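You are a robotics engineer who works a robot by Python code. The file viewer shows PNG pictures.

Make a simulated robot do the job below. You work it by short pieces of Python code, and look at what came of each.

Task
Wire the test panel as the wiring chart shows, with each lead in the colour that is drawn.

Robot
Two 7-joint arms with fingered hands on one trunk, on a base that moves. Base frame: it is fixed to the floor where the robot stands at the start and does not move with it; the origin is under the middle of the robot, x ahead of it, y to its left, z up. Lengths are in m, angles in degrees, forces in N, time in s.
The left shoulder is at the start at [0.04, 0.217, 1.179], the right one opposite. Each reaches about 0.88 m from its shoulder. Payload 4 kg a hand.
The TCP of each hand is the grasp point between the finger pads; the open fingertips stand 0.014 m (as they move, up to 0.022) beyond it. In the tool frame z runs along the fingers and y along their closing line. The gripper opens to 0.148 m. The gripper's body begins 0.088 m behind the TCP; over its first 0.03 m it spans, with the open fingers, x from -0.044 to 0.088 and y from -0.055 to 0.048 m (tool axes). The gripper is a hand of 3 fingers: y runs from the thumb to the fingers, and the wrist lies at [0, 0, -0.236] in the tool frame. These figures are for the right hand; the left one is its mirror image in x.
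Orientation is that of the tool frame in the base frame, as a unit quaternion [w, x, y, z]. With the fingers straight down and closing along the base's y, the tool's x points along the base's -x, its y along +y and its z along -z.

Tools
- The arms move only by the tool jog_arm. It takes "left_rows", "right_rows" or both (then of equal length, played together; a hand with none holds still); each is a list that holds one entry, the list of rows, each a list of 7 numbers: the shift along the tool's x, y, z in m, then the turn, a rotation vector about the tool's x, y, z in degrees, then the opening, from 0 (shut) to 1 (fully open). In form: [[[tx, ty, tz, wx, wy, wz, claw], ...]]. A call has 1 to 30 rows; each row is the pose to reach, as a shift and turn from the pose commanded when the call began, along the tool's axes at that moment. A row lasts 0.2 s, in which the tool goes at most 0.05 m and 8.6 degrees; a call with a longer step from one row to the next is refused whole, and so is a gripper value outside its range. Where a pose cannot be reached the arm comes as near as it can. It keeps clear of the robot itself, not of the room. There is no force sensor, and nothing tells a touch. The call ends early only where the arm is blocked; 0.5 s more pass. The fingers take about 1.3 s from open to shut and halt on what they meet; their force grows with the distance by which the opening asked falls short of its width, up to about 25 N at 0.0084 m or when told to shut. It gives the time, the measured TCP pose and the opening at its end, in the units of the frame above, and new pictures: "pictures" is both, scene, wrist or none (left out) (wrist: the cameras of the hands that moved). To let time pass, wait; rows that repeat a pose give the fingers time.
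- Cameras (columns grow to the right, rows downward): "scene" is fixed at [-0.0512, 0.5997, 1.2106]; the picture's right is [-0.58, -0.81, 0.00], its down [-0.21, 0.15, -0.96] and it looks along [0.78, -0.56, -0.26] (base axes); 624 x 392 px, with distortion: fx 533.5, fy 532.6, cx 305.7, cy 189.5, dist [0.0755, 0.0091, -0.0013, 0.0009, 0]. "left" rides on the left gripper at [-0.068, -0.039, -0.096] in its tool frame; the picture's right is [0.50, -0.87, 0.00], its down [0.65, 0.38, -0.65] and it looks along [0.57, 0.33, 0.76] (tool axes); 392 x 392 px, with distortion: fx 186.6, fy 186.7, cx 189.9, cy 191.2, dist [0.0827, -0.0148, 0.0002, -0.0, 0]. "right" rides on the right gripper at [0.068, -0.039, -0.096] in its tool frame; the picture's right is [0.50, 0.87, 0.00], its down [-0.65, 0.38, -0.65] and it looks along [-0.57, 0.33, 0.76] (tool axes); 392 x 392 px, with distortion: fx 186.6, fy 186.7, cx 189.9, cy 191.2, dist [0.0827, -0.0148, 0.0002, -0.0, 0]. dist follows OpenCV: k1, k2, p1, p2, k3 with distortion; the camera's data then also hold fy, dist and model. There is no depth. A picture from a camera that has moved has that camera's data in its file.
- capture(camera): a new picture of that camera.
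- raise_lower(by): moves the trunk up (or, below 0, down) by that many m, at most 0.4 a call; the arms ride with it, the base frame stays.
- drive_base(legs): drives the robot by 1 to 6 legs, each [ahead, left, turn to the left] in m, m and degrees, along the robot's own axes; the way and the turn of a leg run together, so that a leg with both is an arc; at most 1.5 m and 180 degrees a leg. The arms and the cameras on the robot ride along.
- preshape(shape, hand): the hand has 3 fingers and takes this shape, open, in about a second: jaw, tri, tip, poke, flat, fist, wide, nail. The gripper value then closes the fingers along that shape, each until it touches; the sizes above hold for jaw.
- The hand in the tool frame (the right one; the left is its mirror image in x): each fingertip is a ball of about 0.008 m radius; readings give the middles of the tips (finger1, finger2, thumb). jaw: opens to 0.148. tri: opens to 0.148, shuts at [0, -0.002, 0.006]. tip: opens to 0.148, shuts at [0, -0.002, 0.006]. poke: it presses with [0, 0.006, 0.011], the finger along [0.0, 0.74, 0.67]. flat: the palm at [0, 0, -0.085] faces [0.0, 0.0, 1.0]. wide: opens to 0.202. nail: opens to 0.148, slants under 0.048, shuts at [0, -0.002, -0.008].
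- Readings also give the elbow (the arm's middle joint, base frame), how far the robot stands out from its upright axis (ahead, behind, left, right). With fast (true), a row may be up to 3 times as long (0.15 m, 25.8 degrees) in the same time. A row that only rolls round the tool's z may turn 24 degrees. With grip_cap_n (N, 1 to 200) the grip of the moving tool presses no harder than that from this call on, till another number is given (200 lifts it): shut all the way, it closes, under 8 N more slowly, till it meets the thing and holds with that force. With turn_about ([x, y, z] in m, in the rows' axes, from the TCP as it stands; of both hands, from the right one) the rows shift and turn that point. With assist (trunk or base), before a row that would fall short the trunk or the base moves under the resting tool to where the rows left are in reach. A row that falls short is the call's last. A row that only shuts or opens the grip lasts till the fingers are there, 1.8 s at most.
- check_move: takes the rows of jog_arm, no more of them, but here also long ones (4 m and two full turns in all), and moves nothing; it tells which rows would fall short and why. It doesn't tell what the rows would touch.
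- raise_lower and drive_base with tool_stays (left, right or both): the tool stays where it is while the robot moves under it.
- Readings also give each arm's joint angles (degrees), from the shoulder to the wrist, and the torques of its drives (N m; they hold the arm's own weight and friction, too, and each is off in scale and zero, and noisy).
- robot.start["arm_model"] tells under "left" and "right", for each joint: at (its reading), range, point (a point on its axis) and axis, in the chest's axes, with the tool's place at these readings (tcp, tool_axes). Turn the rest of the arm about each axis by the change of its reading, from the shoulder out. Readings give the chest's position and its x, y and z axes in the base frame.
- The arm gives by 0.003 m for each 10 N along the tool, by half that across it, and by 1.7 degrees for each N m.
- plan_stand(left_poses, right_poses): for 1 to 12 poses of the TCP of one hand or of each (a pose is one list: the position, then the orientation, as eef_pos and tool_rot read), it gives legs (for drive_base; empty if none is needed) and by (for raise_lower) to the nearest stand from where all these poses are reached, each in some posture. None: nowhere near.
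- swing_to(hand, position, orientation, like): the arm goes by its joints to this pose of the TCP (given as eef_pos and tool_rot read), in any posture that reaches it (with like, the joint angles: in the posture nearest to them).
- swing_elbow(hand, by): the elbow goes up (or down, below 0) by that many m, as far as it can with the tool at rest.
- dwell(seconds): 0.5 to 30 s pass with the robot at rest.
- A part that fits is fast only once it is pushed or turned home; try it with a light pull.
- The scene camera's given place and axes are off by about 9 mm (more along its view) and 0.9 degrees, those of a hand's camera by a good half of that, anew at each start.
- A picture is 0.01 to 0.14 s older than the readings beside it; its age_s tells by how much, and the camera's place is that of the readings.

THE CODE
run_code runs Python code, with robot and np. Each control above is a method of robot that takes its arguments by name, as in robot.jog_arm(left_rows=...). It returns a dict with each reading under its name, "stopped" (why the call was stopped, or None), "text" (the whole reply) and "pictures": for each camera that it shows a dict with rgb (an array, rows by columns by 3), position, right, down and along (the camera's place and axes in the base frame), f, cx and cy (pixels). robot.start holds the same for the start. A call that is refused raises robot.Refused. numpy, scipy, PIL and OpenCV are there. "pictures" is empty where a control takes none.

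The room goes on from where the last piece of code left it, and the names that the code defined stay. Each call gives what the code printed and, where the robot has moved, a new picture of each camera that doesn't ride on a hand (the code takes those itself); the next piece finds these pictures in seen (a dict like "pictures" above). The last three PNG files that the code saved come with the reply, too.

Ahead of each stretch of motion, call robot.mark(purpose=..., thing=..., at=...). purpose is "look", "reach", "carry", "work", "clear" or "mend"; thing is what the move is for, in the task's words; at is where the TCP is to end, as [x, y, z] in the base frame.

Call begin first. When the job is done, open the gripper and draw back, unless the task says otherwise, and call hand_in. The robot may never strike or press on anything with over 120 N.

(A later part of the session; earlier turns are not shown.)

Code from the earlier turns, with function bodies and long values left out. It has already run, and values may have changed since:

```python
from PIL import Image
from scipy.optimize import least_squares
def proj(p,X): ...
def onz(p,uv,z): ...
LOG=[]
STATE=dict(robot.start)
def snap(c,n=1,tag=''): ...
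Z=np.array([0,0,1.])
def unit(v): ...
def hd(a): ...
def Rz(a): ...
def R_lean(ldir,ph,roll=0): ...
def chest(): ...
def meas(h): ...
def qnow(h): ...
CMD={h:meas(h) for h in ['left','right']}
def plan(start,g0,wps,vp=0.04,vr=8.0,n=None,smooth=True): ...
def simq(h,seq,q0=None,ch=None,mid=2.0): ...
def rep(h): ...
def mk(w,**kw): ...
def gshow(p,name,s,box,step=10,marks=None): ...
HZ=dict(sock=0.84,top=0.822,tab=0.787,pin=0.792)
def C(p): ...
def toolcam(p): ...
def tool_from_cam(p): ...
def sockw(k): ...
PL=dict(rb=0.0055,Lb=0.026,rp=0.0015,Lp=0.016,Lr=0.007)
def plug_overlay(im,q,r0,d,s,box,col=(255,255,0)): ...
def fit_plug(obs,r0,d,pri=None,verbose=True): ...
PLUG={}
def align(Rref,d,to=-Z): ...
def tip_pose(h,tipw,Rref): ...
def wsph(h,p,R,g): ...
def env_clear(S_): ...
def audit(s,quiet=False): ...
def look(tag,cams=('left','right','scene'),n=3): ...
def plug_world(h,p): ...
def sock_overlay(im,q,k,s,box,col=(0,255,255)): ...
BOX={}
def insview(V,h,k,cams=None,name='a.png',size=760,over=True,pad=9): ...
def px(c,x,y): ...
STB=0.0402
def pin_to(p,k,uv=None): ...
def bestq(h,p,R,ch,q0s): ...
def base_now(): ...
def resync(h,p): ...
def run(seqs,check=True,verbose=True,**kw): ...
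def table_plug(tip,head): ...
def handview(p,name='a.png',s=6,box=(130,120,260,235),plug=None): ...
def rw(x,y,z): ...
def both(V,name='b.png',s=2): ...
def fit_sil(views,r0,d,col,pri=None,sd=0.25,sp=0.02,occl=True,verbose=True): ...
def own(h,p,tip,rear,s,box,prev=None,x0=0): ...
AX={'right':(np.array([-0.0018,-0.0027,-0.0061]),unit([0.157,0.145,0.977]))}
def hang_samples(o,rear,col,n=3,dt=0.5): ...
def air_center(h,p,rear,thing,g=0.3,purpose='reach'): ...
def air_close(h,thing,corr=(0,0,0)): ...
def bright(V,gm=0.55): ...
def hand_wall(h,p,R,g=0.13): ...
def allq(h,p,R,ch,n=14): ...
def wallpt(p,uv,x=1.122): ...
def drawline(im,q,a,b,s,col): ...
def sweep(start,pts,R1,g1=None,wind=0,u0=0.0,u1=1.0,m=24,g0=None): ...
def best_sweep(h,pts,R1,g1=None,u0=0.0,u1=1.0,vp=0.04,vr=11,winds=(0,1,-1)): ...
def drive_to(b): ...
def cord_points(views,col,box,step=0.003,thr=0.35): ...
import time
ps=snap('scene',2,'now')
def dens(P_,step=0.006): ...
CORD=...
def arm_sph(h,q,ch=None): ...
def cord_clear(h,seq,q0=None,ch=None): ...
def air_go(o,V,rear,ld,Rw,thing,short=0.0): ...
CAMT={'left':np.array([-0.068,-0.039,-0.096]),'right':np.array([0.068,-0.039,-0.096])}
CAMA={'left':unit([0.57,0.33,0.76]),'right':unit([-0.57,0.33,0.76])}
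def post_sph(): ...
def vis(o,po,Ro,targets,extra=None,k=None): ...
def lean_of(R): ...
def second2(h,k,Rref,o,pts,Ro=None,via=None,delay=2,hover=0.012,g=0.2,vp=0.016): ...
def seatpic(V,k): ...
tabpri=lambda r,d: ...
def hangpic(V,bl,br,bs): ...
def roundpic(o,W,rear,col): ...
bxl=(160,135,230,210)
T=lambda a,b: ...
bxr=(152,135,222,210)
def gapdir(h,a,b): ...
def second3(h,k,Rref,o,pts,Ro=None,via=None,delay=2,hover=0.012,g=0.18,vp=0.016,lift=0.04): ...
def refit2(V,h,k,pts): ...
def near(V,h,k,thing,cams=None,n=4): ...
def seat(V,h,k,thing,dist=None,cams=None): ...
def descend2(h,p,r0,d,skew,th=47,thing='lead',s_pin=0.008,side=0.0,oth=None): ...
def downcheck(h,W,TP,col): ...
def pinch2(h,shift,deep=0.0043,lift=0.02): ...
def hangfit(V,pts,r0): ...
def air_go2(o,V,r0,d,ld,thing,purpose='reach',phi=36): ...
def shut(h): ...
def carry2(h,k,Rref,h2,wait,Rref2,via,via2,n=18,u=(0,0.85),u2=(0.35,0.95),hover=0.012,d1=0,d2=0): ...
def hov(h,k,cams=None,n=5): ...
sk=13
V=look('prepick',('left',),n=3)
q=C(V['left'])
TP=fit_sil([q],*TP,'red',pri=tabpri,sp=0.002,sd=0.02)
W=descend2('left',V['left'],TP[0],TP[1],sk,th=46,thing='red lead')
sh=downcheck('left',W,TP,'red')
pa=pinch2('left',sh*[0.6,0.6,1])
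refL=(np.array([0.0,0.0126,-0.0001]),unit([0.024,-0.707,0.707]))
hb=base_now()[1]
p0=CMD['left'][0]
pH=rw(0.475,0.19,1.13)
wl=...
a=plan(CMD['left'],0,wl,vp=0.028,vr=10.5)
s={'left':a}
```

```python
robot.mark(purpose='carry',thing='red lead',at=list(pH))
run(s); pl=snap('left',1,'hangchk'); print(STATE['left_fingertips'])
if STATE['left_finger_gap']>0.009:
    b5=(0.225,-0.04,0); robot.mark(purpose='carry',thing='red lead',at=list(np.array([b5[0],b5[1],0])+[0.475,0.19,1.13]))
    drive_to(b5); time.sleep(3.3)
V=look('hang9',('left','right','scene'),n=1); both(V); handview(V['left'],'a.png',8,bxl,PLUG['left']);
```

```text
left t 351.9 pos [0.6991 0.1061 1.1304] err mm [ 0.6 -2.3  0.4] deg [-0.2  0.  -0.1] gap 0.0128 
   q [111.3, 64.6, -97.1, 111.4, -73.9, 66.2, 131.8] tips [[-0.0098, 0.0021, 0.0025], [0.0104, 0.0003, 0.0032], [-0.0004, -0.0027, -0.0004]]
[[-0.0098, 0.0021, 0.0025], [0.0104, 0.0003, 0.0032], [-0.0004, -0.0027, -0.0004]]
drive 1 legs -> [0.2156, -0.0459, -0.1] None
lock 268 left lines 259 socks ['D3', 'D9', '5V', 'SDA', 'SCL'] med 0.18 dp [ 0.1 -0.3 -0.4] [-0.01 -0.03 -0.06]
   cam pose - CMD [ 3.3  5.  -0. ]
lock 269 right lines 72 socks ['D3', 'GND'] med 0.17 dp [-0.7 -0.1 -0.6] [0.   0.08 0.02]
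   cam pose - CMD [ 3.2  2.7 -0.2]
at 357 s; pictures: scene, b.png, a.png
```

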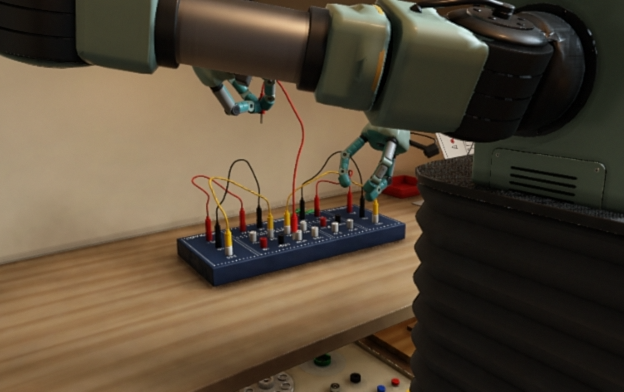

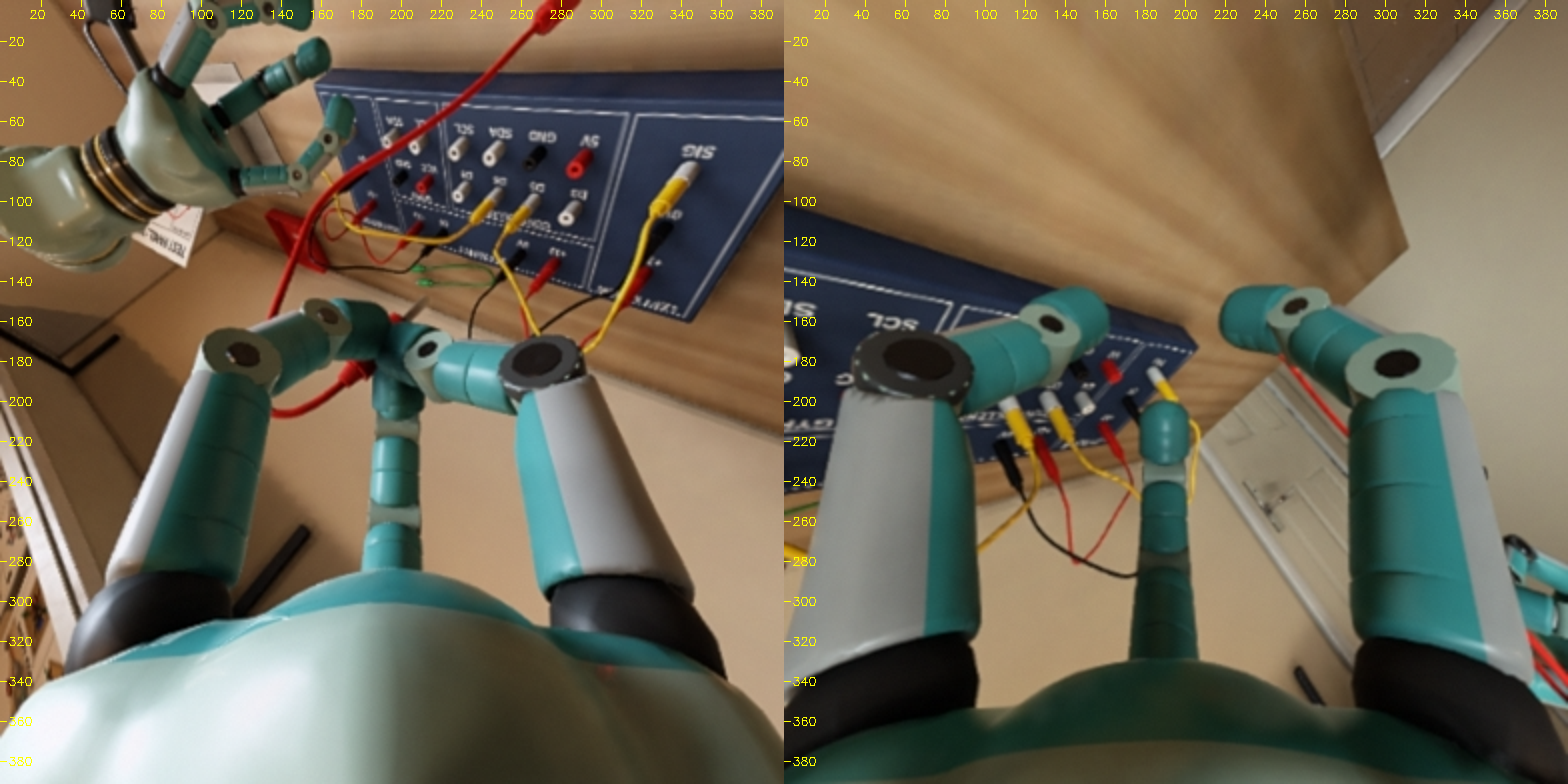

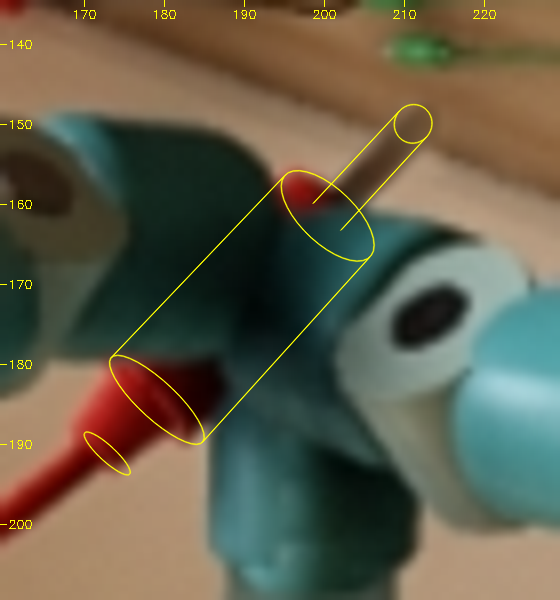

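```python
own('left',V['left'],(412,127),(152,396),8,bxl)
V=look('hang9',('left','right','scene'),n=2)
Image.fromarray(np.hstack([gshow(V['left'],None,12,(250,0,300,50)),gshow(V['scene'],None,12,(270,198,320,248)),gshow(V['right'],None,12,(225,155,275,205))])).save('a.png')
```

```text
rear [-0.  13.6  2.1] d [ 0.05  -0.701  0.712] phi 44.6 tipball [  2.  -14.6  30.8] sd 1.12 res [-0.  -0.   0.2  0.2 -0.3  0.2  0.3 -0.1 -0.1  0.1  0.2  0.4]
lock 271 left lines 261 socks ['D3', 'D9', 'SDA', 'SCL'] med 0.19 dp [ 0.1 -0.3 -0.4] [-0.02 -0.03 -0.06]
   cam pose - CMD [ 3.3  5.  -0. ]
lock 272 right lines 71 socks ['D3'] med 0.18 dp [-0.7 -0.  -0.7] [-0.01  0.06  0.02]
   cam pose - CMD [ 3.2  2.8 -0.4]
at 357 s; pictures: a.png
```

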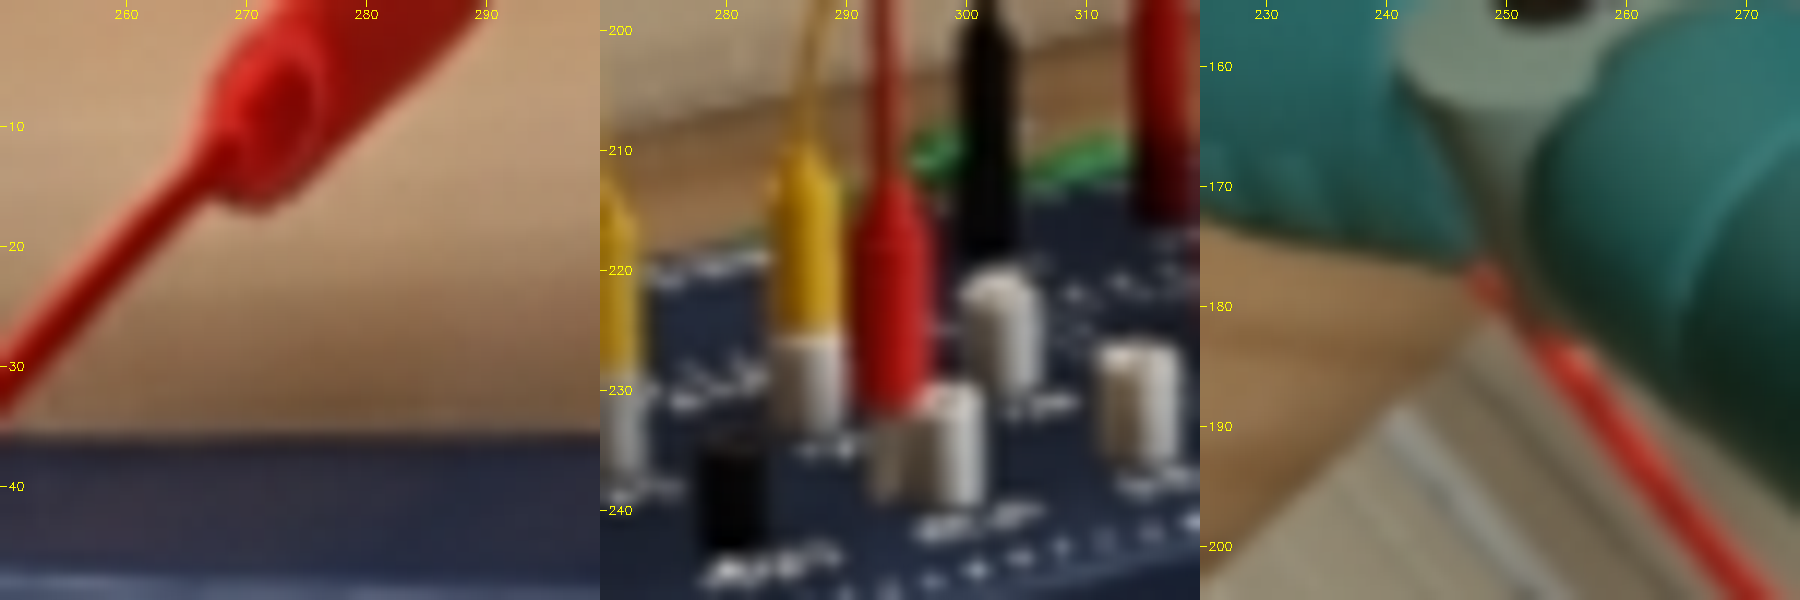

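```python
r0,d=hangfit(V,{'left':{'rear':(272.5,9),'relief':(268.5,12.3)},'scene':{'tip':(293.3,238.3),'front':(293.7,231.3),'rear':(293.7,217.2)}},[0.68,0.08,0.93]); print(r0-meas('left')[0], proj(C(V['right']),[r0,r0-0.02*d,r0-0.04*d]))
def air_go2(o,V,r0,d,ld,thing,purpose='reach',phi=36,roll=None):
    sg=1 if o=='right' else -1; resync(o,V[o]); R_=R_lean(ld,phi,-120*sg if roll is None else roll); R_=align(R_,R_.T@(-Z),unit(0.3*(-Z)+0.7*d))
    pgr=r0+0.009*d-R_@[0,0,0.0035]; robot.mark(purpose=purpose,thing=thing,at=list(pgr)); print('d in tool',(R_.T@d).round(2))
    s=mk({o:[(pgr+0.055*hd(ld)+[0,0,0.010],R_,0.3),(pgr,R_,0.29)]},vp=0.018); audit(s); run(s,verbose=False); time.sleep(3.3)
    W=look('round',(o,),n=1); t,R=tool_from_cam(W[o]); pr=(R.T@(r0-t),R.T@d); print(pr)
    im=handview(W[o],None,6,plug=pr); Image.fromarray(np.hstack([im,np.array(Image.fromarray(W[o]['rgb']).resize((690,690),Image.BICUBIC))])).save('a.png'); return W,pr
```

```text
rear [678.8  96.9 931.9] d [ 0.058 -0.028 -0.998] phi 176.3 tipball [681.2  95.8 891.8] sd 2.71 res [-0.7  0.1  0.2 -0.3  0.4  0.6 -0.5 -0.4 -0.7  0.1]
[-0.0203 -0.0523 -0.1983] [[241.282  170.7655]
 [251.4901 180.4482]
 [262.4505 190.7813]]
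at 357 s; pictures: none, as the robot has not moved
```

```python
obs=[(C(V['left']),0,np.array((272.5,9.)),0.6),(C(V['left']),-0.007,np.array((268.5,12.3)),0.6),(C(V['scene']),STB,np.array((293.3,238.3)),0.5),(C(V['scene']),PL['Lb'],np.array((293.7,231.3)),0.5),(C(V['scene']),0,np.array((293.7,217.2)),0.5),(C(V['right']),'axis',np.array((248.5,178.5)),0.4)]
r0,d=fit_plug(obs,r0,d,lambda r,d:d[:2]/0.05)
W,pr=air_go2('right',V,r0,d,278,'free red plug',roll=0); rep('right')
```

```text
rear [678.7  97.1 932.2] d [ 0.019 -0.006 -1.   ] phi 178.8 tipball [679.5  96.9 892. ] sd 2.02 res [-0.6 -0.  -0.1  0.4  0.5  1.1 -0.5 -0.1 -0.7 -0.1 -0.6  0.4 -0.1]
d in tool [-0.01 -0.59  0.81]
rows 11 hand-hand 0.1 at 10 tcp sep max 0.259
  right env (0.0897, 'panel', 8) ik 0.0 [ 85.  13. -96.  93. -98.  58. 142.]
lock 274 right lines 30 socks [] med 0.16 dp [-1.2  0.7 -0.2] [0.03 0.04 0.04]
   cam pose - CMD [ 0.3  1.3 -0.3]
(array([ 0.0006,  0.0045, -0.0047]), array([-0.0034, -0.5888,  0.8083]))
right t 359.7 pos [0.6789 0.0956 0.926 ] err mm [-0.2  0.6 -0. ] deg [-0.1 -0.  -0.1] gap 0.0419 
   q [96.2, 10.4, -111.3, 94.3, -81.2, 41.3, 143.7] tips [[0.0255, 0.0148, 0.0061], [-0.0261, 0.0148, 0.0066], [0.0005, -0.0303, 0.0054]]
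at 360 s; pictures: scene, a.png
```

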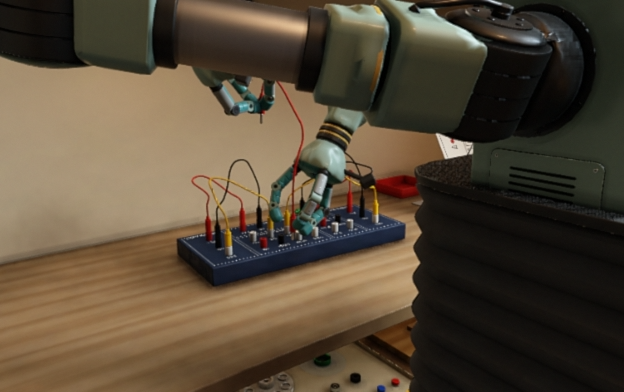

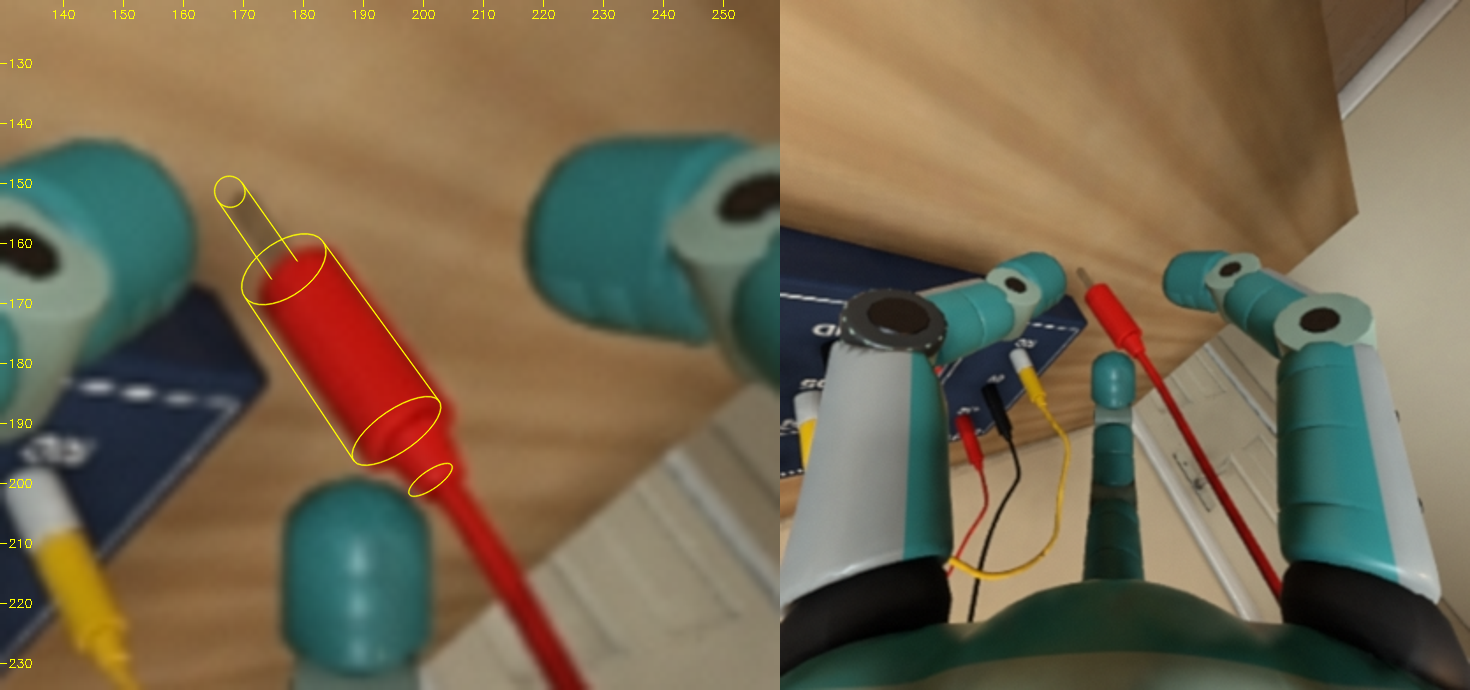

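```python
def shut(h,corr=(0,0,0),ref=None):
    p0,R0=CMD[h]; c=np.array(corr); run({h:[(p0+0.6*c,R0,0.21),(p0+c,R0,0.14),(p0+c,R0,0.07),(p0+c,R0,0.0)]},verbose=False)
    V=look('airshut',('left','right','scene'),n=3); print(STATE['left_fingertips'],STATE['left_finger_gap'],STATE['right_fingertips'],STATE['right_finger_gap']); PLUG[h]=ref or AX[h]
    B=bright(V,0.75); Image.fromarray(np.hstack([handview(B['left'],None,8,bxl,PLUG['left']),handview(B['right'],None,8,bxr,PLUG['right']),np.array(Image.fromarray(V[h]['rgb']).resize((600,600),Image.BICUBIC))])).save('a.png'); return V
AX0=(np.array([0,0.0022,-0.005]),unit([0,-0.2,0.98]))
corr=CMD['right'][1]@(0.0013*np.array([0.5,0.87,0])+0.0008*np.array([-0.65,0.38,-0.65])+0.001*CAMA['right'])
V=shut('right',corr,AX0)
```

```text
lock 275 left lines 220 socks ['D3', 'D9', 'GND'] med 0.16 dp [ 0.1 -0.4 -0.4] [-0.01 -0.03 -0.07]
   cam pose - CMD [ 3.3  5.2 -0. ]
lock 276 right lines 17 socks [] med 0.23 dp [-2.1 -0.7 -0.3] [-0.03 -0.01 -0.02]
   cam pose - CMD [ 0.4  0.4 -0.1]
[[-0.0098, 0.0021, 0.0025], [0.0104, 0.0003, 0.0032], [-0.0004, -0.0027, -0.0004]] 0.0128 [[0.011, 0.0041, 0.0022], [-0.0104, 0.0047, 0.0019], [0.0002, -0.0125, 0.0019]] 0.0211
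at 362 s; pictures: scene, a.png
```

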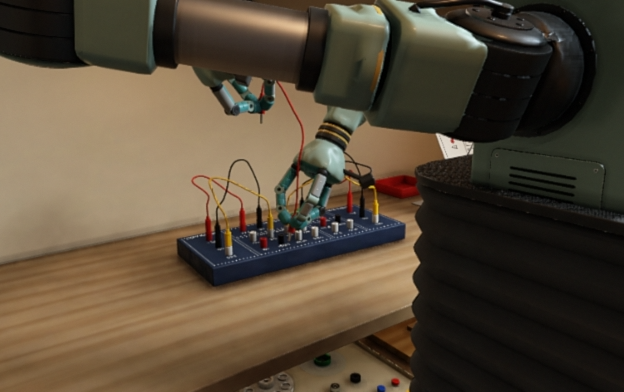

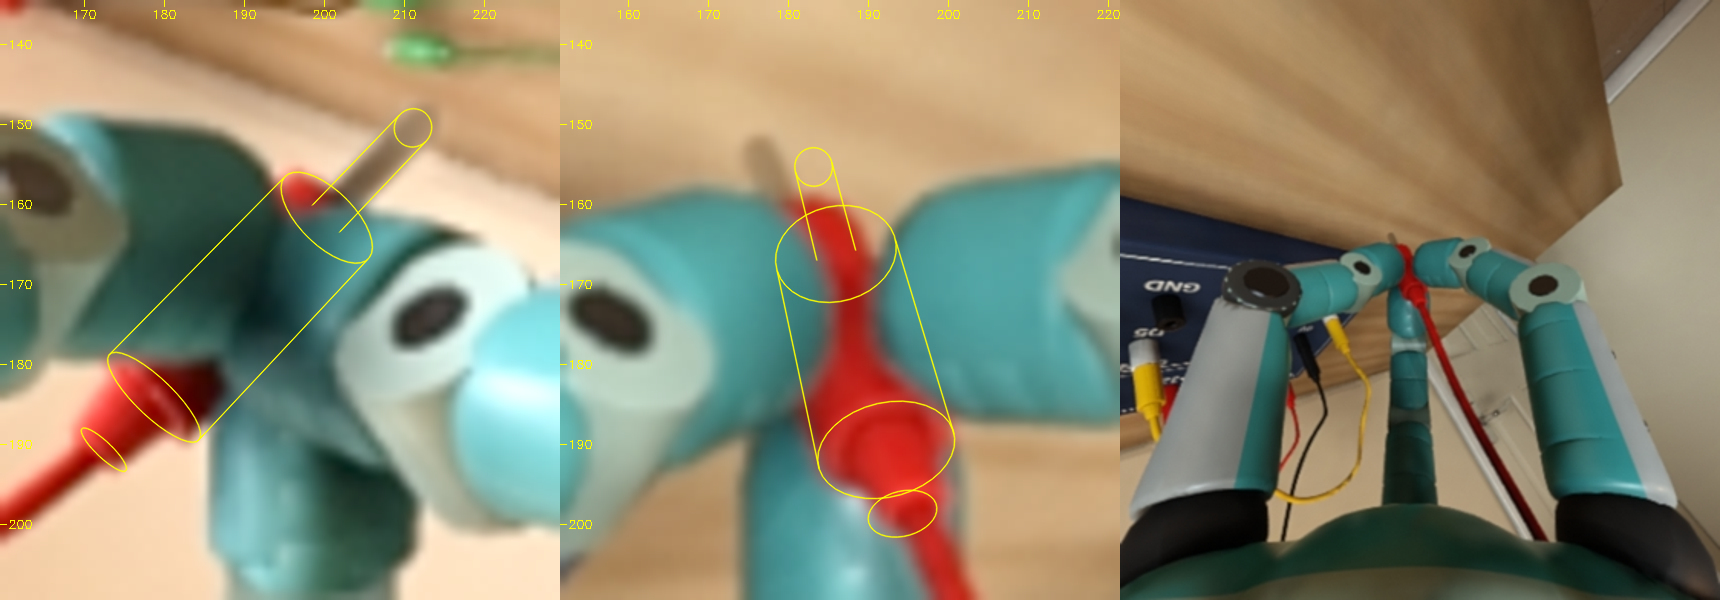

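```python
own('right',V['right'],(205,160),(320,445),8,bxr,prev=AX0)
for c in ('left','right'): resync(c,V[c])
def trace(views,col,box,name=None,step=0.003,thr=0.3):
    X=cord_points(views,col,box,step,thr); return X
def cordfit(k,views,pts2d,n=9,w=1.0):
    """fit a smooth polyline between the two plug rears to hand-picked picture points"""
    P0=CORD[k][np.linspace(0,len(CORD[k])-1,n).astype(int)].copy()
    def f(x):
        P_=P0.copy(); P_[1:-1]=x.reshape(-1,3); u=np.linspace(0,n-1,120); D=np.array([np.interp(u,np.arange(n),P_[:,i]) for i in range(3)]).T; r=[]
        for q,pp in zip(views,pts2d):
            uv=proj(q,D); dd=np.linalg.norm(uv[:,None]-np.array(pp)[None],axis=2); r+=list(dd.min(0))
        L_=np.linalg.norm(np.diff(P_,axis=0),axis=1)
        return np.r_[r,(np.diff(P_,2,axis=0)/0.012).ravel(),(L_-0.275/(n-1))/0.004,(P_[1]-P_[0])[:2]/0.005,(P_[-2]-P_[-1])[:2]/0.005]
    s_=least_squares(f,P0[1:-1].ravel(),x_scale=1e-2); P0[1:-1]=s_.x.reshape(-1,3); CORD[k]=dens(P0); print(k,P0.round(3).tolist(),round(s_.cost,1))
qa,qb=C(LOG[262]),C(LOG[268]); print(LOG[262]['cam'],LOG[268]['cam'])
s4=lambda L:[(160+x/4-.4,120+y/4-.4) for x,y in L]
cordfit('yelL',[qa,qb],[s4([(268,400),(240,345),(205,270),(205,237),(240,233),(300,255),(380,292),(425,315),(440,350)]),[(324,115),(312,146),(296,172),(268,165),(257,145),(248,125),(252,116)]])
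cordfit('yelR',[qa,qb],[s4([(510,340),(525,295),(580,258),(640,225),(700,207),(750,235),(800,260),(855,270),(864,295)]),[(232,113),(218,121),(195,119),(176,113),(167,103)]])
cordfit('blkR',[qa,qb],[s4([(568,270),(600,240),(650,195),(690,140),(725,127),(765,150),(808,260)]),[(212,124),(204,133),(185,135),(165,133)]])
for ld in (120,128,136):
    pl_,Rl_=tip_pose('left',sockw('5V')+[0,0,-0.016],R_lean(ld,45)); print(ld,lean_of(Rl_),env_clear(wsph('left',pl_,Rl_,0.0)),env_clear(wsph('left',pl_+[0,0,0.002],Rl_,0.2)),bestq('left',pl_,Rl_,chest(),[qnow('left')])); cord_clear('left',[(pl_,Rl_,0.2)]*2)
```

```text
rear [ 0.3  1.3 -5.1] d [-0.039 -0.294  0.955] phi 17.3 tipball [ -1.2 -10.5  33.3] sd 0.94 res [ 0.3  0.  -0.3 -0.1  0.2 -0.3 -0.8 -1.9 -0.5  0.2 -0.4 -0. ]
scene left
yelL [[0.806, 0.161, 0.89], [0.812, 0.165, 0.924], [0.833, 0.173, 0.951], [0.858, 0.167, 0.974], [0.873, 0.137, 0.974], [0.87, 0.106, 0.958], [0.854, 0.079, 0.94], [0.842, 0.051, 0.922], [0.842, 0.045, 0.892]] 18.1
yelR [[0.84, 0.005, 0.89], [0.84, 0.0, 0.921], [0.833, -0.026, 0.939], [0.825, -0.057, 0.953], [0.819, -0.09, 0.962], [0.814, -0.124, 0.952], [0.801, -0.154, 0.932], [0.786, -0.188, 0.923], [0.785, -0.196, 0.894]] 17.8
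blkR [[0.903, -0.079, 0.89], [0.901, -0.08, 0.92], [0.887, -0.1, 0.942], [0.87, -0.12, 0.967], [0.857, -0.138, 0.994], [0.846, -0.167, 0.99], [0.838, -0.186, 0.963], [0.834, -0.196, 0.929], [0.833, -0.198, 0.894]] 22.2
120 117.10602814819015 {'tab': 0.0526, 'wall': 0.2796, '5V': 0.0023} {'tab': 0.0475, 'wall': 0.2746, 'panel': 0.0083} [  81.   47. -103.   94.  -87.   33.  148.]
left cords {'redL': (0.065, 0, 6), 'blkL': (0.025, 1, 6), 'redR': (0.212, 0, 12), 'blkR': (0.188, 0, 0), 'yelL': (0.009, 0, 8), 'yelR': (0.085, 1, 9)}
128 125.10602814819016 {'tab': 0.0526, 'wall': 0.2858, '5V': 0.0023} {'tab': 0.0475, 'wall': 0.2809, 'panel': 0.0083} [  67.   48.  -83.  100. -115.   44.  168.]
left cords {'redL': (0.07, 0, 6), 'blkL': (0.028, 1, 6), 'redR': (0.208, 1, 12), 'blkR': (0.187, 1, 9), 'yelL': (0.012, 1, 8), 'yelR': (0.082, 1, 9)}
136 133.10602814819018 {'tab': 0.0526, 'wall': 0.2923, '5V': 0.0023} {'tab': 0.0475, 'wall': 0.2863, 'panel': 0.0083} [  46.   42.  -52.  105. -139.   67.  168.]
left cords {'redL': (0.076, 0, 6), 'blkL': (0.032, 0, 6), 'redR': (0.204, 1, 12), 'blkR': (0.184, 1, 9), 'yelL': (0.012, 0, 7), 'yelR': (0.079, 0, 9)}
at 362 s; pictures: none, as the robot has not moved
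```

```python
def vis_scene(S_,k):
    c=C(ps)['position']; out=[]; P_=post_sph(); P_=P_[np.linalg.norm(P_[:,:2]-sockw(k)[:2],axis=1)>0.001]; S_=np.r_[S_,P_]
    for T in (sockw(k),sockw(k)+[0,0,0.012]):
        d=T-c; L_=np.linalg.norm(d); d/=L_; u=np.clip((S_[:,:3]-c)@d,0.01,L_-0.008); out.append(round(float((np.linalg.norm(c+u[:,None]*d-S_[:,:3],axis=1)-S_[:,3]).min()),3))
    return out
pl_,Rl_=tip_pose('left',sockw('5V')+[0,0,0.012],R_lean(121,45)); exl=wsph('left',pl_,Rl_,0); print('scene sees 5V',vis_scene(exl,'5V'))
for ld in (235,245,255,265):
    pr_,Rr_=tip_pose('right',sockw('gV')+[0,0,0.012],R_lean(ld,17,0)); print(ld,lean_of(Rr_)%360,env_clear(wsph('right',pr_-[0,0,0.027],Rr_,0.22)),bestq('right',pr_,Rr_,chest(),[qnow('right')]),(pr_+Rr_@CAMT['right']).round(3),vis('right',pr_,Rr_,[sockw('5V')],exl,'5V'),proj({'position':pr_+Rr_@toolcam(V['right'])['position'],**{k:Rr_@toolcam(V['right'])[k] for k in ('right','down','along')},**{k:v for k,v in toolcam(V['right']).items() if k not in('position','right','down','along')}},sockw('5V')),vis_scene(np.r_[exl,wsph('right',pr_,Rr_,0)],'gV'),vis('left',pl_,Rl_,[sockw('gV')],wsph('right',pr_,Rr_,0),'gV')); cord_clear('right',[(pr_-[0,0,0.027],Rr_,0.0)]*2)
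```

```text
scene sees 5V [0.017, 0.008]
235 242.17576212113775 {'tab': 0.0572, 'wall': 0.2227, 'gV': 0.0087} [  99.   16. -119.   73.  -85.   59.  159.] [ 0.744 -0.102  0.987] [(0.022, 51, 0.24)] [[387.7537  54.8805]] [0.024, 0.019] [(0.021, 33, 0.29)]
right cords {'redL': (0.152, 0, 5), 'blkL': (0.12, 0, 3), 'redR': (-0.017, 0, 27), 'blkR': (-0.003, 0, 27), 'yelL': (0.1, 1, 5), 'yelR': (-0.022, 0, 27)}
245 252.17576212113778 {'tab': 0.0572, 'wall': 0.2205, 'gG': 0.0074} [  97.   16. -117.   69.  -83.   63.  143.] [ 0.748 -0.118  0.987] [(0.021, 46, 0.25)] [[364.498   96.5758]] [0.024, 0.02] [(0.021, 33, 0.29)]
right cords {'redL': (0.156, 0, 12), 'blkL': (0.118, 1, 13), 'redR': (-0.017, 1, 27), 'blkR': (-0.008, 1, 27), 'yelL': (0.105, 1, 4), 'yelR': (-0.02, 0, 27)}
255 262.1757621211378 {'tab': 0.0572, 'wall': 0.2197, 'gG': 0.0053} [  96.   15. -115.   65.  -81.   68.  128.] [ 0.755 -0.132  0.987] [(0.02, 41, 0.26)] [[342.3497 128.8901]] [0.024, 0.019] [(0.021, 33, 0.29)]
right cords {'redL': (0.151, 1, 14), 'blkL': (0.111, 0, 15), 'redR': (-0.016, 1, 27), 'blkR': (-0.014, 0, 27), 'yelL': (0.109, 0, 4), 'yelR': (-0.017, 1, 27)}
265 272.1757621211377 {'tab': 0.0572, 'wall': 0.2204, 'gG': 0.0045} [  95.   14. -114.   60.  -80.   73.  112.] [ 0.765 -0.146  0.987] [(0.011, 36, 0.27)] [[321.4541 154.387 ]] [0.024, 0.019] [(0.021, 33, 0.29)]
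right cords {'redL': (0.144, 1, 15), 'blkL': (0.104, 1, 15), 'redR': (-0.015, 0, 27), 'blkR': (-0.019, 0, 27), 'yelL': (0.114, 1, 3), 'yelR': (-0.014, 1, 27)}
at 362 s; pictures: none, as the robot has not moved
```

```python
pr_,Rr_=tip_pose('right',sockw('gV')+[0,0,0.014],R_lean(243,17,0))
wr=best_sweep('right',[[0.705,0.025,0.965],[0.765,-0.04,1.02],[0.838,-0.068,1.02],[0.848,-0.082,0.975],[0.842,-0.092,0.935],pr_],Rr_,0,0.15,0.7)
wl=best_sweep('left',[[0.735,0.16,1.11],[0.775,0.135,1.05],pl_+[-0.004,0.005,0.06],pl_],Rl_,0,0,0.8)
n=24; s={'right':plan(CMD['right'],0,wr,n=n),'left':plan(CMD['left'],0,wl,n=n)}; audit(s)
for h in s: cord_clear(h,s[h])
print([gapdir('right',(a[0],a[1]@Rz(-120)),b) for a,b in zip(s['right'][1::2],s['left'][1::2])])
r0,d=PLUG['right']; tips=np.array([x[0]+x[1]@(r0+0.042*d) for x in s['right']]); print([round(float(np.linalg.norm(CORD['yelR']-t,axis=1).min()),3) for t in tips]); print(simq('right',s['right'])[0][::4].round(0))
```

```text
right roll 33 ik 0.0
left roll -11 ik 0.0
rows 24 hand-hand 0.103 at 0 tcp sep max 0.208
  right env (0.033, 'gV', 23) ik 0.0 [  87.   19.  -96.   70. -106.   78.  145.]
  left env (0.026, '5V', 23) ik 0.0 [  63.   47.  -71.   97. -109.   56.  149.]
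right cords {'redL': (0.157, 23, 3), 'blkL': (0.119, 23, 12), 'redR': (-0.009, 23, 26), 'blkR': (-0.004, 23, 27), 'yelL': (0.108, 23, 3), 'yelR': (-0.007, 22, 24)}
left cords {'redL': (0.075, 23, 6), 'blkL': (0.028, 22, 6), 'redR': (0.213, 22, 12), 'blkR': (0.192, 23, 0), 'yelL': (0.023, 23, 7), 'yelR': (0.088, 23, 9)}
[(13, 58, 0.202), (16, 69, 0.19), (13, 79, 0.181), (7, 89, 0.172), (-2, 99, 0.167), (-14, 108, 0.169), (-28, 113, 0.176), (-42, 113, 0.184), (-47, 112, 0.192), (-46, 109, 0.194), (-43, 107, 0.194), (-41, 106, 0.188)]
[0.186, 0.174, 0.164, 0.154, 0.143, 0.133, 0.122, 0.11, 0.099, 0.087, 0.075, 0.062, 0.05, 0.038, 0.028, 0.02, 0.016, 0.02, 0.029, 0.041, 0.055, 0.07, 0.083, 0.088]
[[  95.   12. -109.   93.  -82.   44.  141.]
 [  95.   20. -103.   95.  -84.   55.  137.]
 [  99.   22. -100.   91.  -88.   67.  141.]
 [ 101.   21.  -99.   81.  -93.   78.  143.]
 [  99.   17.  -99.   69.  -98.   84.  143.]
 [  92.   19.  -97.   69. -102.   81.  142.]]
at 362 s; pictures: none, as the robot has not moved
```

```python
wr=best_sweep('right',[[0.705,0.025,0.97],[0.765,-0.035,1.025],[0.84,-0.062,1.028],[0.852,-0.08,0.98],[0.845,-0.092,0.935],pr_],Rr_,0,0.15,0.7)
s['right']=plan(CMD['right'],0,wr,n=n); tips=np.array([x[0]+x[1]@(r0+0.042*d) for x in s['right']]); print(tips[11:].round(3).tolist()); print([round(float(np.linalg.norm(CORD['yelR']-t,axis=1).min()),3) for t in tips]); audit(s)
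robot.mark(purpose='carry',thing='red lead',at=list(pl_))
run(s); V=hov('left','5V',('left','scene','right'))
```

```text
right roll 33 ik 0.0
[[0.778, -0.034, 0.986], [0.793, -0.042, 0.989], [0.808, -0.049, 0.99], [0.822, -0.056, 0.986], [0.833, -0.062, 0.98], [0.842, -0.069, 0.97], [0.847, -0.074, 0.957], [0.848, -0.08, 0.941], [0.847, -0.084, 0.924], [0.845, -0.087, 0.908], [0.842, -0.089, 0.891], [0.837, -0.087, 0.876], [0.835, -0.086, 0.87]]
[0.186, 0.174, 0.164, 0.154, 0.143, 0.132, 0.121, 0.11, 0.098, 0.086, 0.074, 0.062, 0.051, 0.041, 0.033, 0.027, 0.023, 0.024, 0.031, 0.043, 0.056, 0.07, 0.083, 0.088]
rows 24 hand-hand 0.102 at 0 tcp sep max 0.207
  right env (0.033, 'gV', 23) ik 0.0 [  87.   19.  -96.   70. -106.   78.  145.]
  left env (0.026, '5V', 23) ik 0.0 [  63.   47.  -71.   97. -109.   56.  149.]
right t 366.9 pos [ 0.8343 -0.0854  0.9082] err mm [-0.6  0.5  1.8] deg [-0.2 -0.1 -0.1] gap 0.0186 
   q [100.7, 15.8, -121.1, 72.7, -79.3, 59.4, 147.8] tips [[0.0104, 0.0036, 0.003], [-0.0109, 0.0039, 0.0034], [0.0, -0.0114, 0.0035]]
left t 366.9 pos [0.7943 0.0961 0.9021] err mm [ 0.7 -1.1  0.4] deg [ 0.2 -0.1 -0.1] gap 0.0128 
   q [87.0, 48.4, -106.5, 98.8, -88.1, 33.1, 154.1] tips [[-0.0088, 0.0022, 0.0027], [0.0104, 0.0003, 0.0032], [-0.0004, -0.0027, -0.0004]]
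lock 278 left lines 166 socks ['D9', '5V', 'SDA', 'gV', 'gG'] med 0.07 dp [0.1 0.5 0.2] [ 0.04 -0.01  0.1 ]
   cam pose - CMD [-0.   0.3  0.4]
lock 280 right lines 202 socks ['D3', 'D9', '5V', 'SDA', 'SCL', 'gSCL', 'gSDA'] med 0.11 dp [-0.1  1.3  1.2] [-0.04  0.04 -0.04]
   cam pose - CMD [-0.   0.1  1.2]
tip ball - hole (mm) [-0.05  0.42 12.35] tilt [0.  0.2]
{'left': (8, (161, 132, 229, 200), 0), 'scene': (13, (239, 200, 285, 246), 600)}
{'left': (8, (161, 132, 229, 200), 0), 'scene': (13, (239, 200, 285, 246), 600)}
at 367 s; pictures: scene, b.png, a.png, c.png
```

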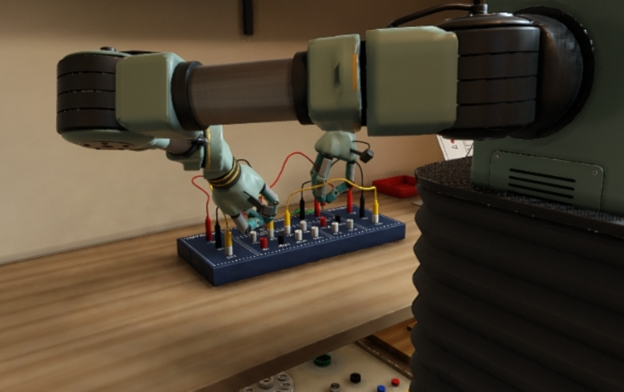

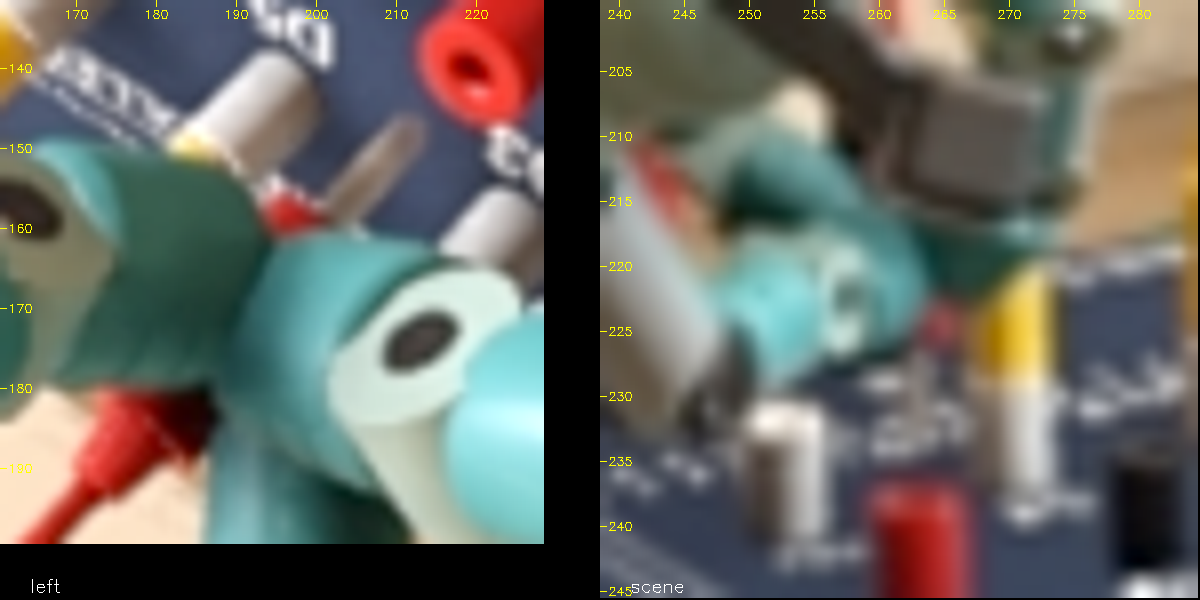

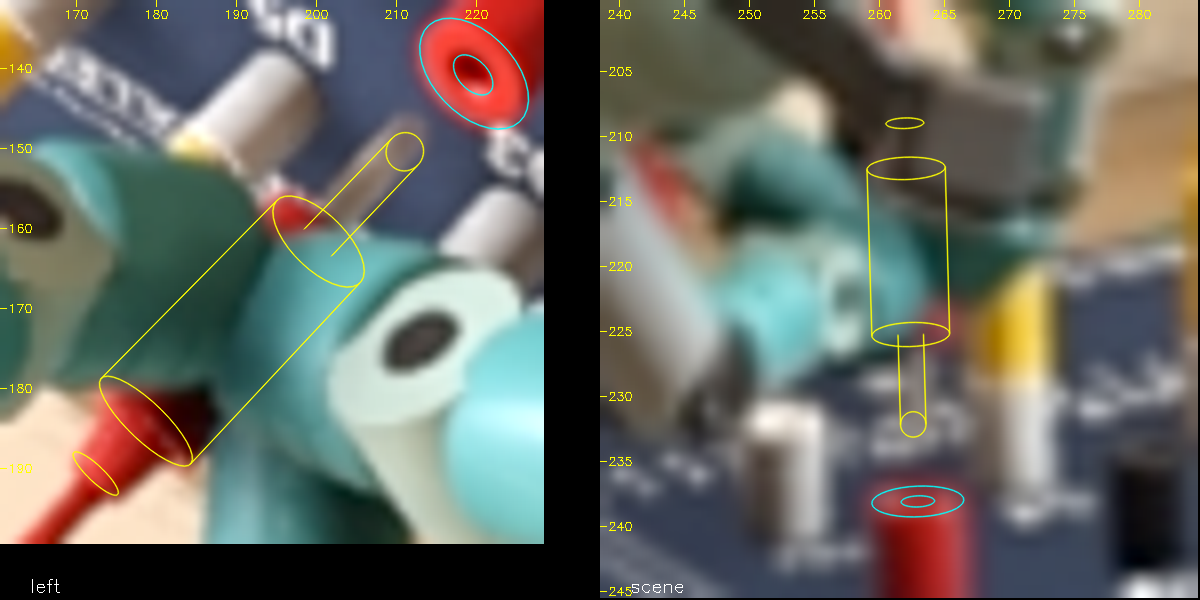

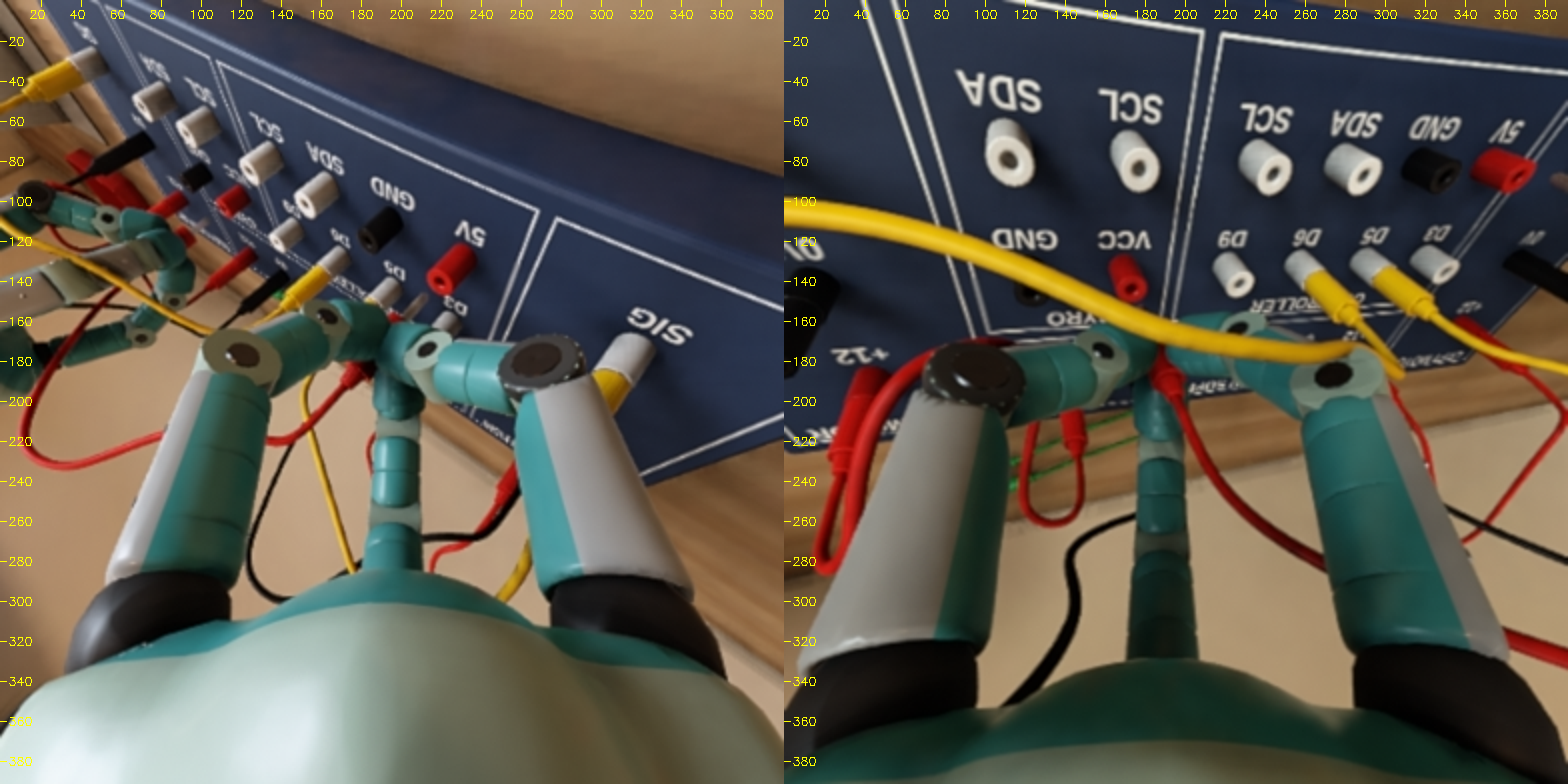

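```python
box=(345,65,392,112); im=gshow(bright(V,0.75)['right'],None,12,box,step=5); im2=im.copy(); plug_overlay(im2,C(V['right']),*plug_world('left',V['left']),12,box); sock_overlay(im2,C(V['right']),'5V',12,box)
Image.fromarray(np.hstack([im,im2])).save('d.png')
```

```text
at 367 s; pictures: d.png
```

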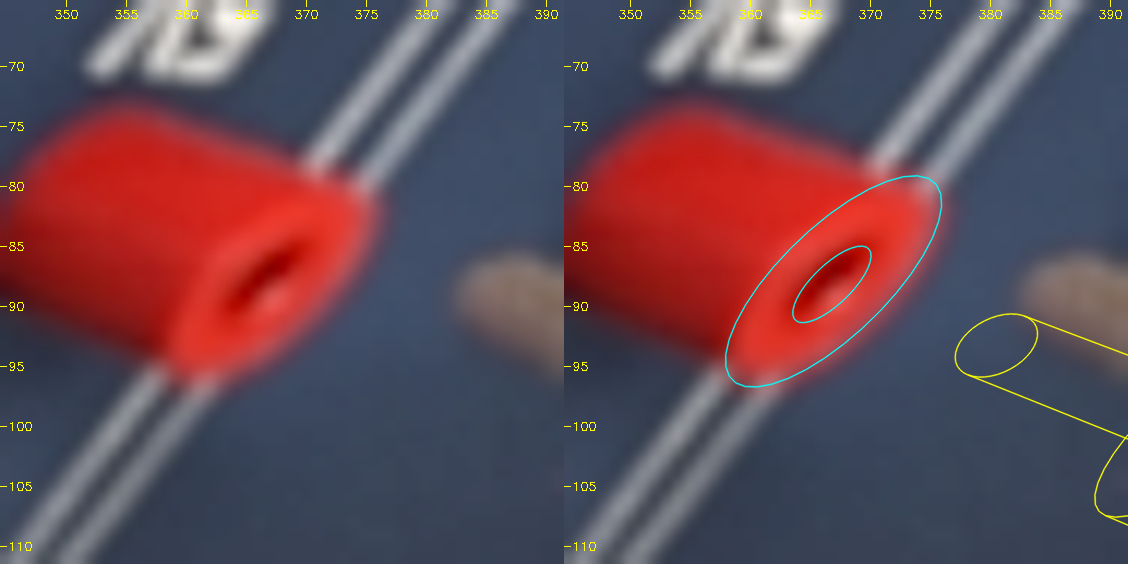

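```python
BOX['right']=(12,box,0)
pin_to(V['left'],'5V',np.array(px('left',472,70)))
for i in range(2): refit2(V,'left','5V',{'left':{'tip':(404,137),'rear':(147,420),'relief':(98,478)},'scene':{'axis':(917,380)},'right':{'tip':(498,295),'axis':(560,318)}})
insview(bright(V,0.75),'left','5V',['left','scene'],size=600)
```

```text
left socket residual [0. 0.]
rear [-0.5 13.1  0.7] d [-0.007 -0.723  0.691] phi 46.3 tipball [ -0.8 -16.   28.5] sd 0.23 res [ 0.7 -0.9 -0.3  1.1 -0.3  0.5 -0.3  0.2  0.2  1.  -2.3  0.  -1.  -0.4 -0.3 -0.2 -0.2 -0.7]
tip ball - hole (mm) [-3.38  1.42 13.35] tilt [-3.7 -0. ]
rear [-0.4 13.1  0.7] d [-0.008 -0.723  0.691] phi 46.3 tipball [ -0.8 -16.   28.5] sd 0.23 res [ 0.7 -1.  -0.2  1.2 -0.3  0.6 -0.3  0.2  0.2  1.  -2.3  0.  -0.  -0.  -0.   0.   0.   0. ]
tip ball - hole (mm) [-3.39  1.42 13.36] tilt [-3.7 -0. ]
{'left': (8, (160, 131, 230, 201), 0), 'scene': (13, (239, 200, 285, 246), 600), 'right': (12, (345, 65, 392, 112), 0)}
at 367 s; pictures: a.png
```

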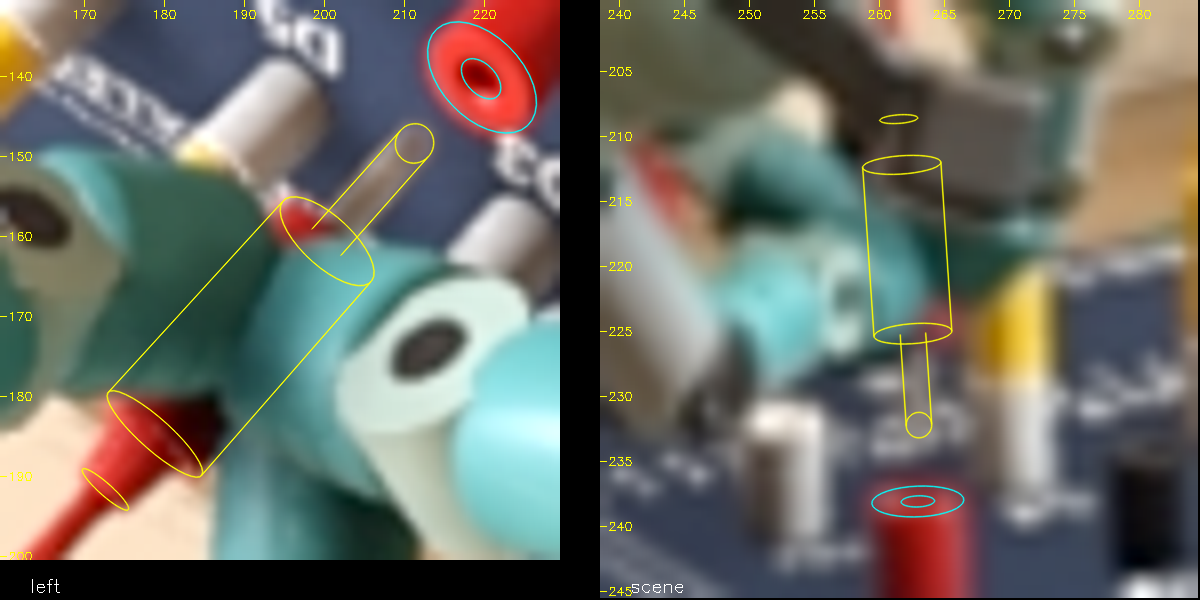

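```python
V=near(V,'left','5V','red plug',('left','right'))
box=(345,65,392,112); im=gshow(bright(V,0.75)['right'],None,12,box,step=5); im2=im.copy(); plug_overlay(im2,C(V['right']),*plug_world('left',V['left']),12,box); sock_overlay(im2,C(V['right']),'5V',12,box)
Image.fromarray(np.hstack([im,im2])).save('d.png')
```

```text
lock 281 left lines 142 socks ['D9', 'GND'] med 0.08 dp [0.3 0.8 0.7] [-0.03 -0.02  0.06]
   cam pose - CMD [-0.5 -0.8 -0.2]
lock 282 right lines 203 socks ['D3', 'D9', 'SDA', 'SCL', 'gV', 'gSCL', 'gSDA'] med 0.11 dp [-0.1  1.2  1.1] [-0.05  0.04 -0.04]
   cam pose - CMD [-0.  -0.2  1.2]
tip ball - hole (mm) [-0.86 -1.47  2.68] tilt [-0.2 -0.2]
   tq [17.28, 1.52, 5.4, 0.13, -0.04, -0.44, -0.07]
{'left': (11, (162, 139, 224, 201), 0), 'scene': (13, (239, 200, 285, 246), 600), 'right': (8, (358, 59, 440, 141), 700)}
{'left': (11, (162, 139, 224, 201), 0), 'scene': (13, (239, 200, 285, 246), 600), 'right': (8, (358, 59, 440, 141), 700)}
at 369 s; pictures: scene, b.png, a.png, d.png
```

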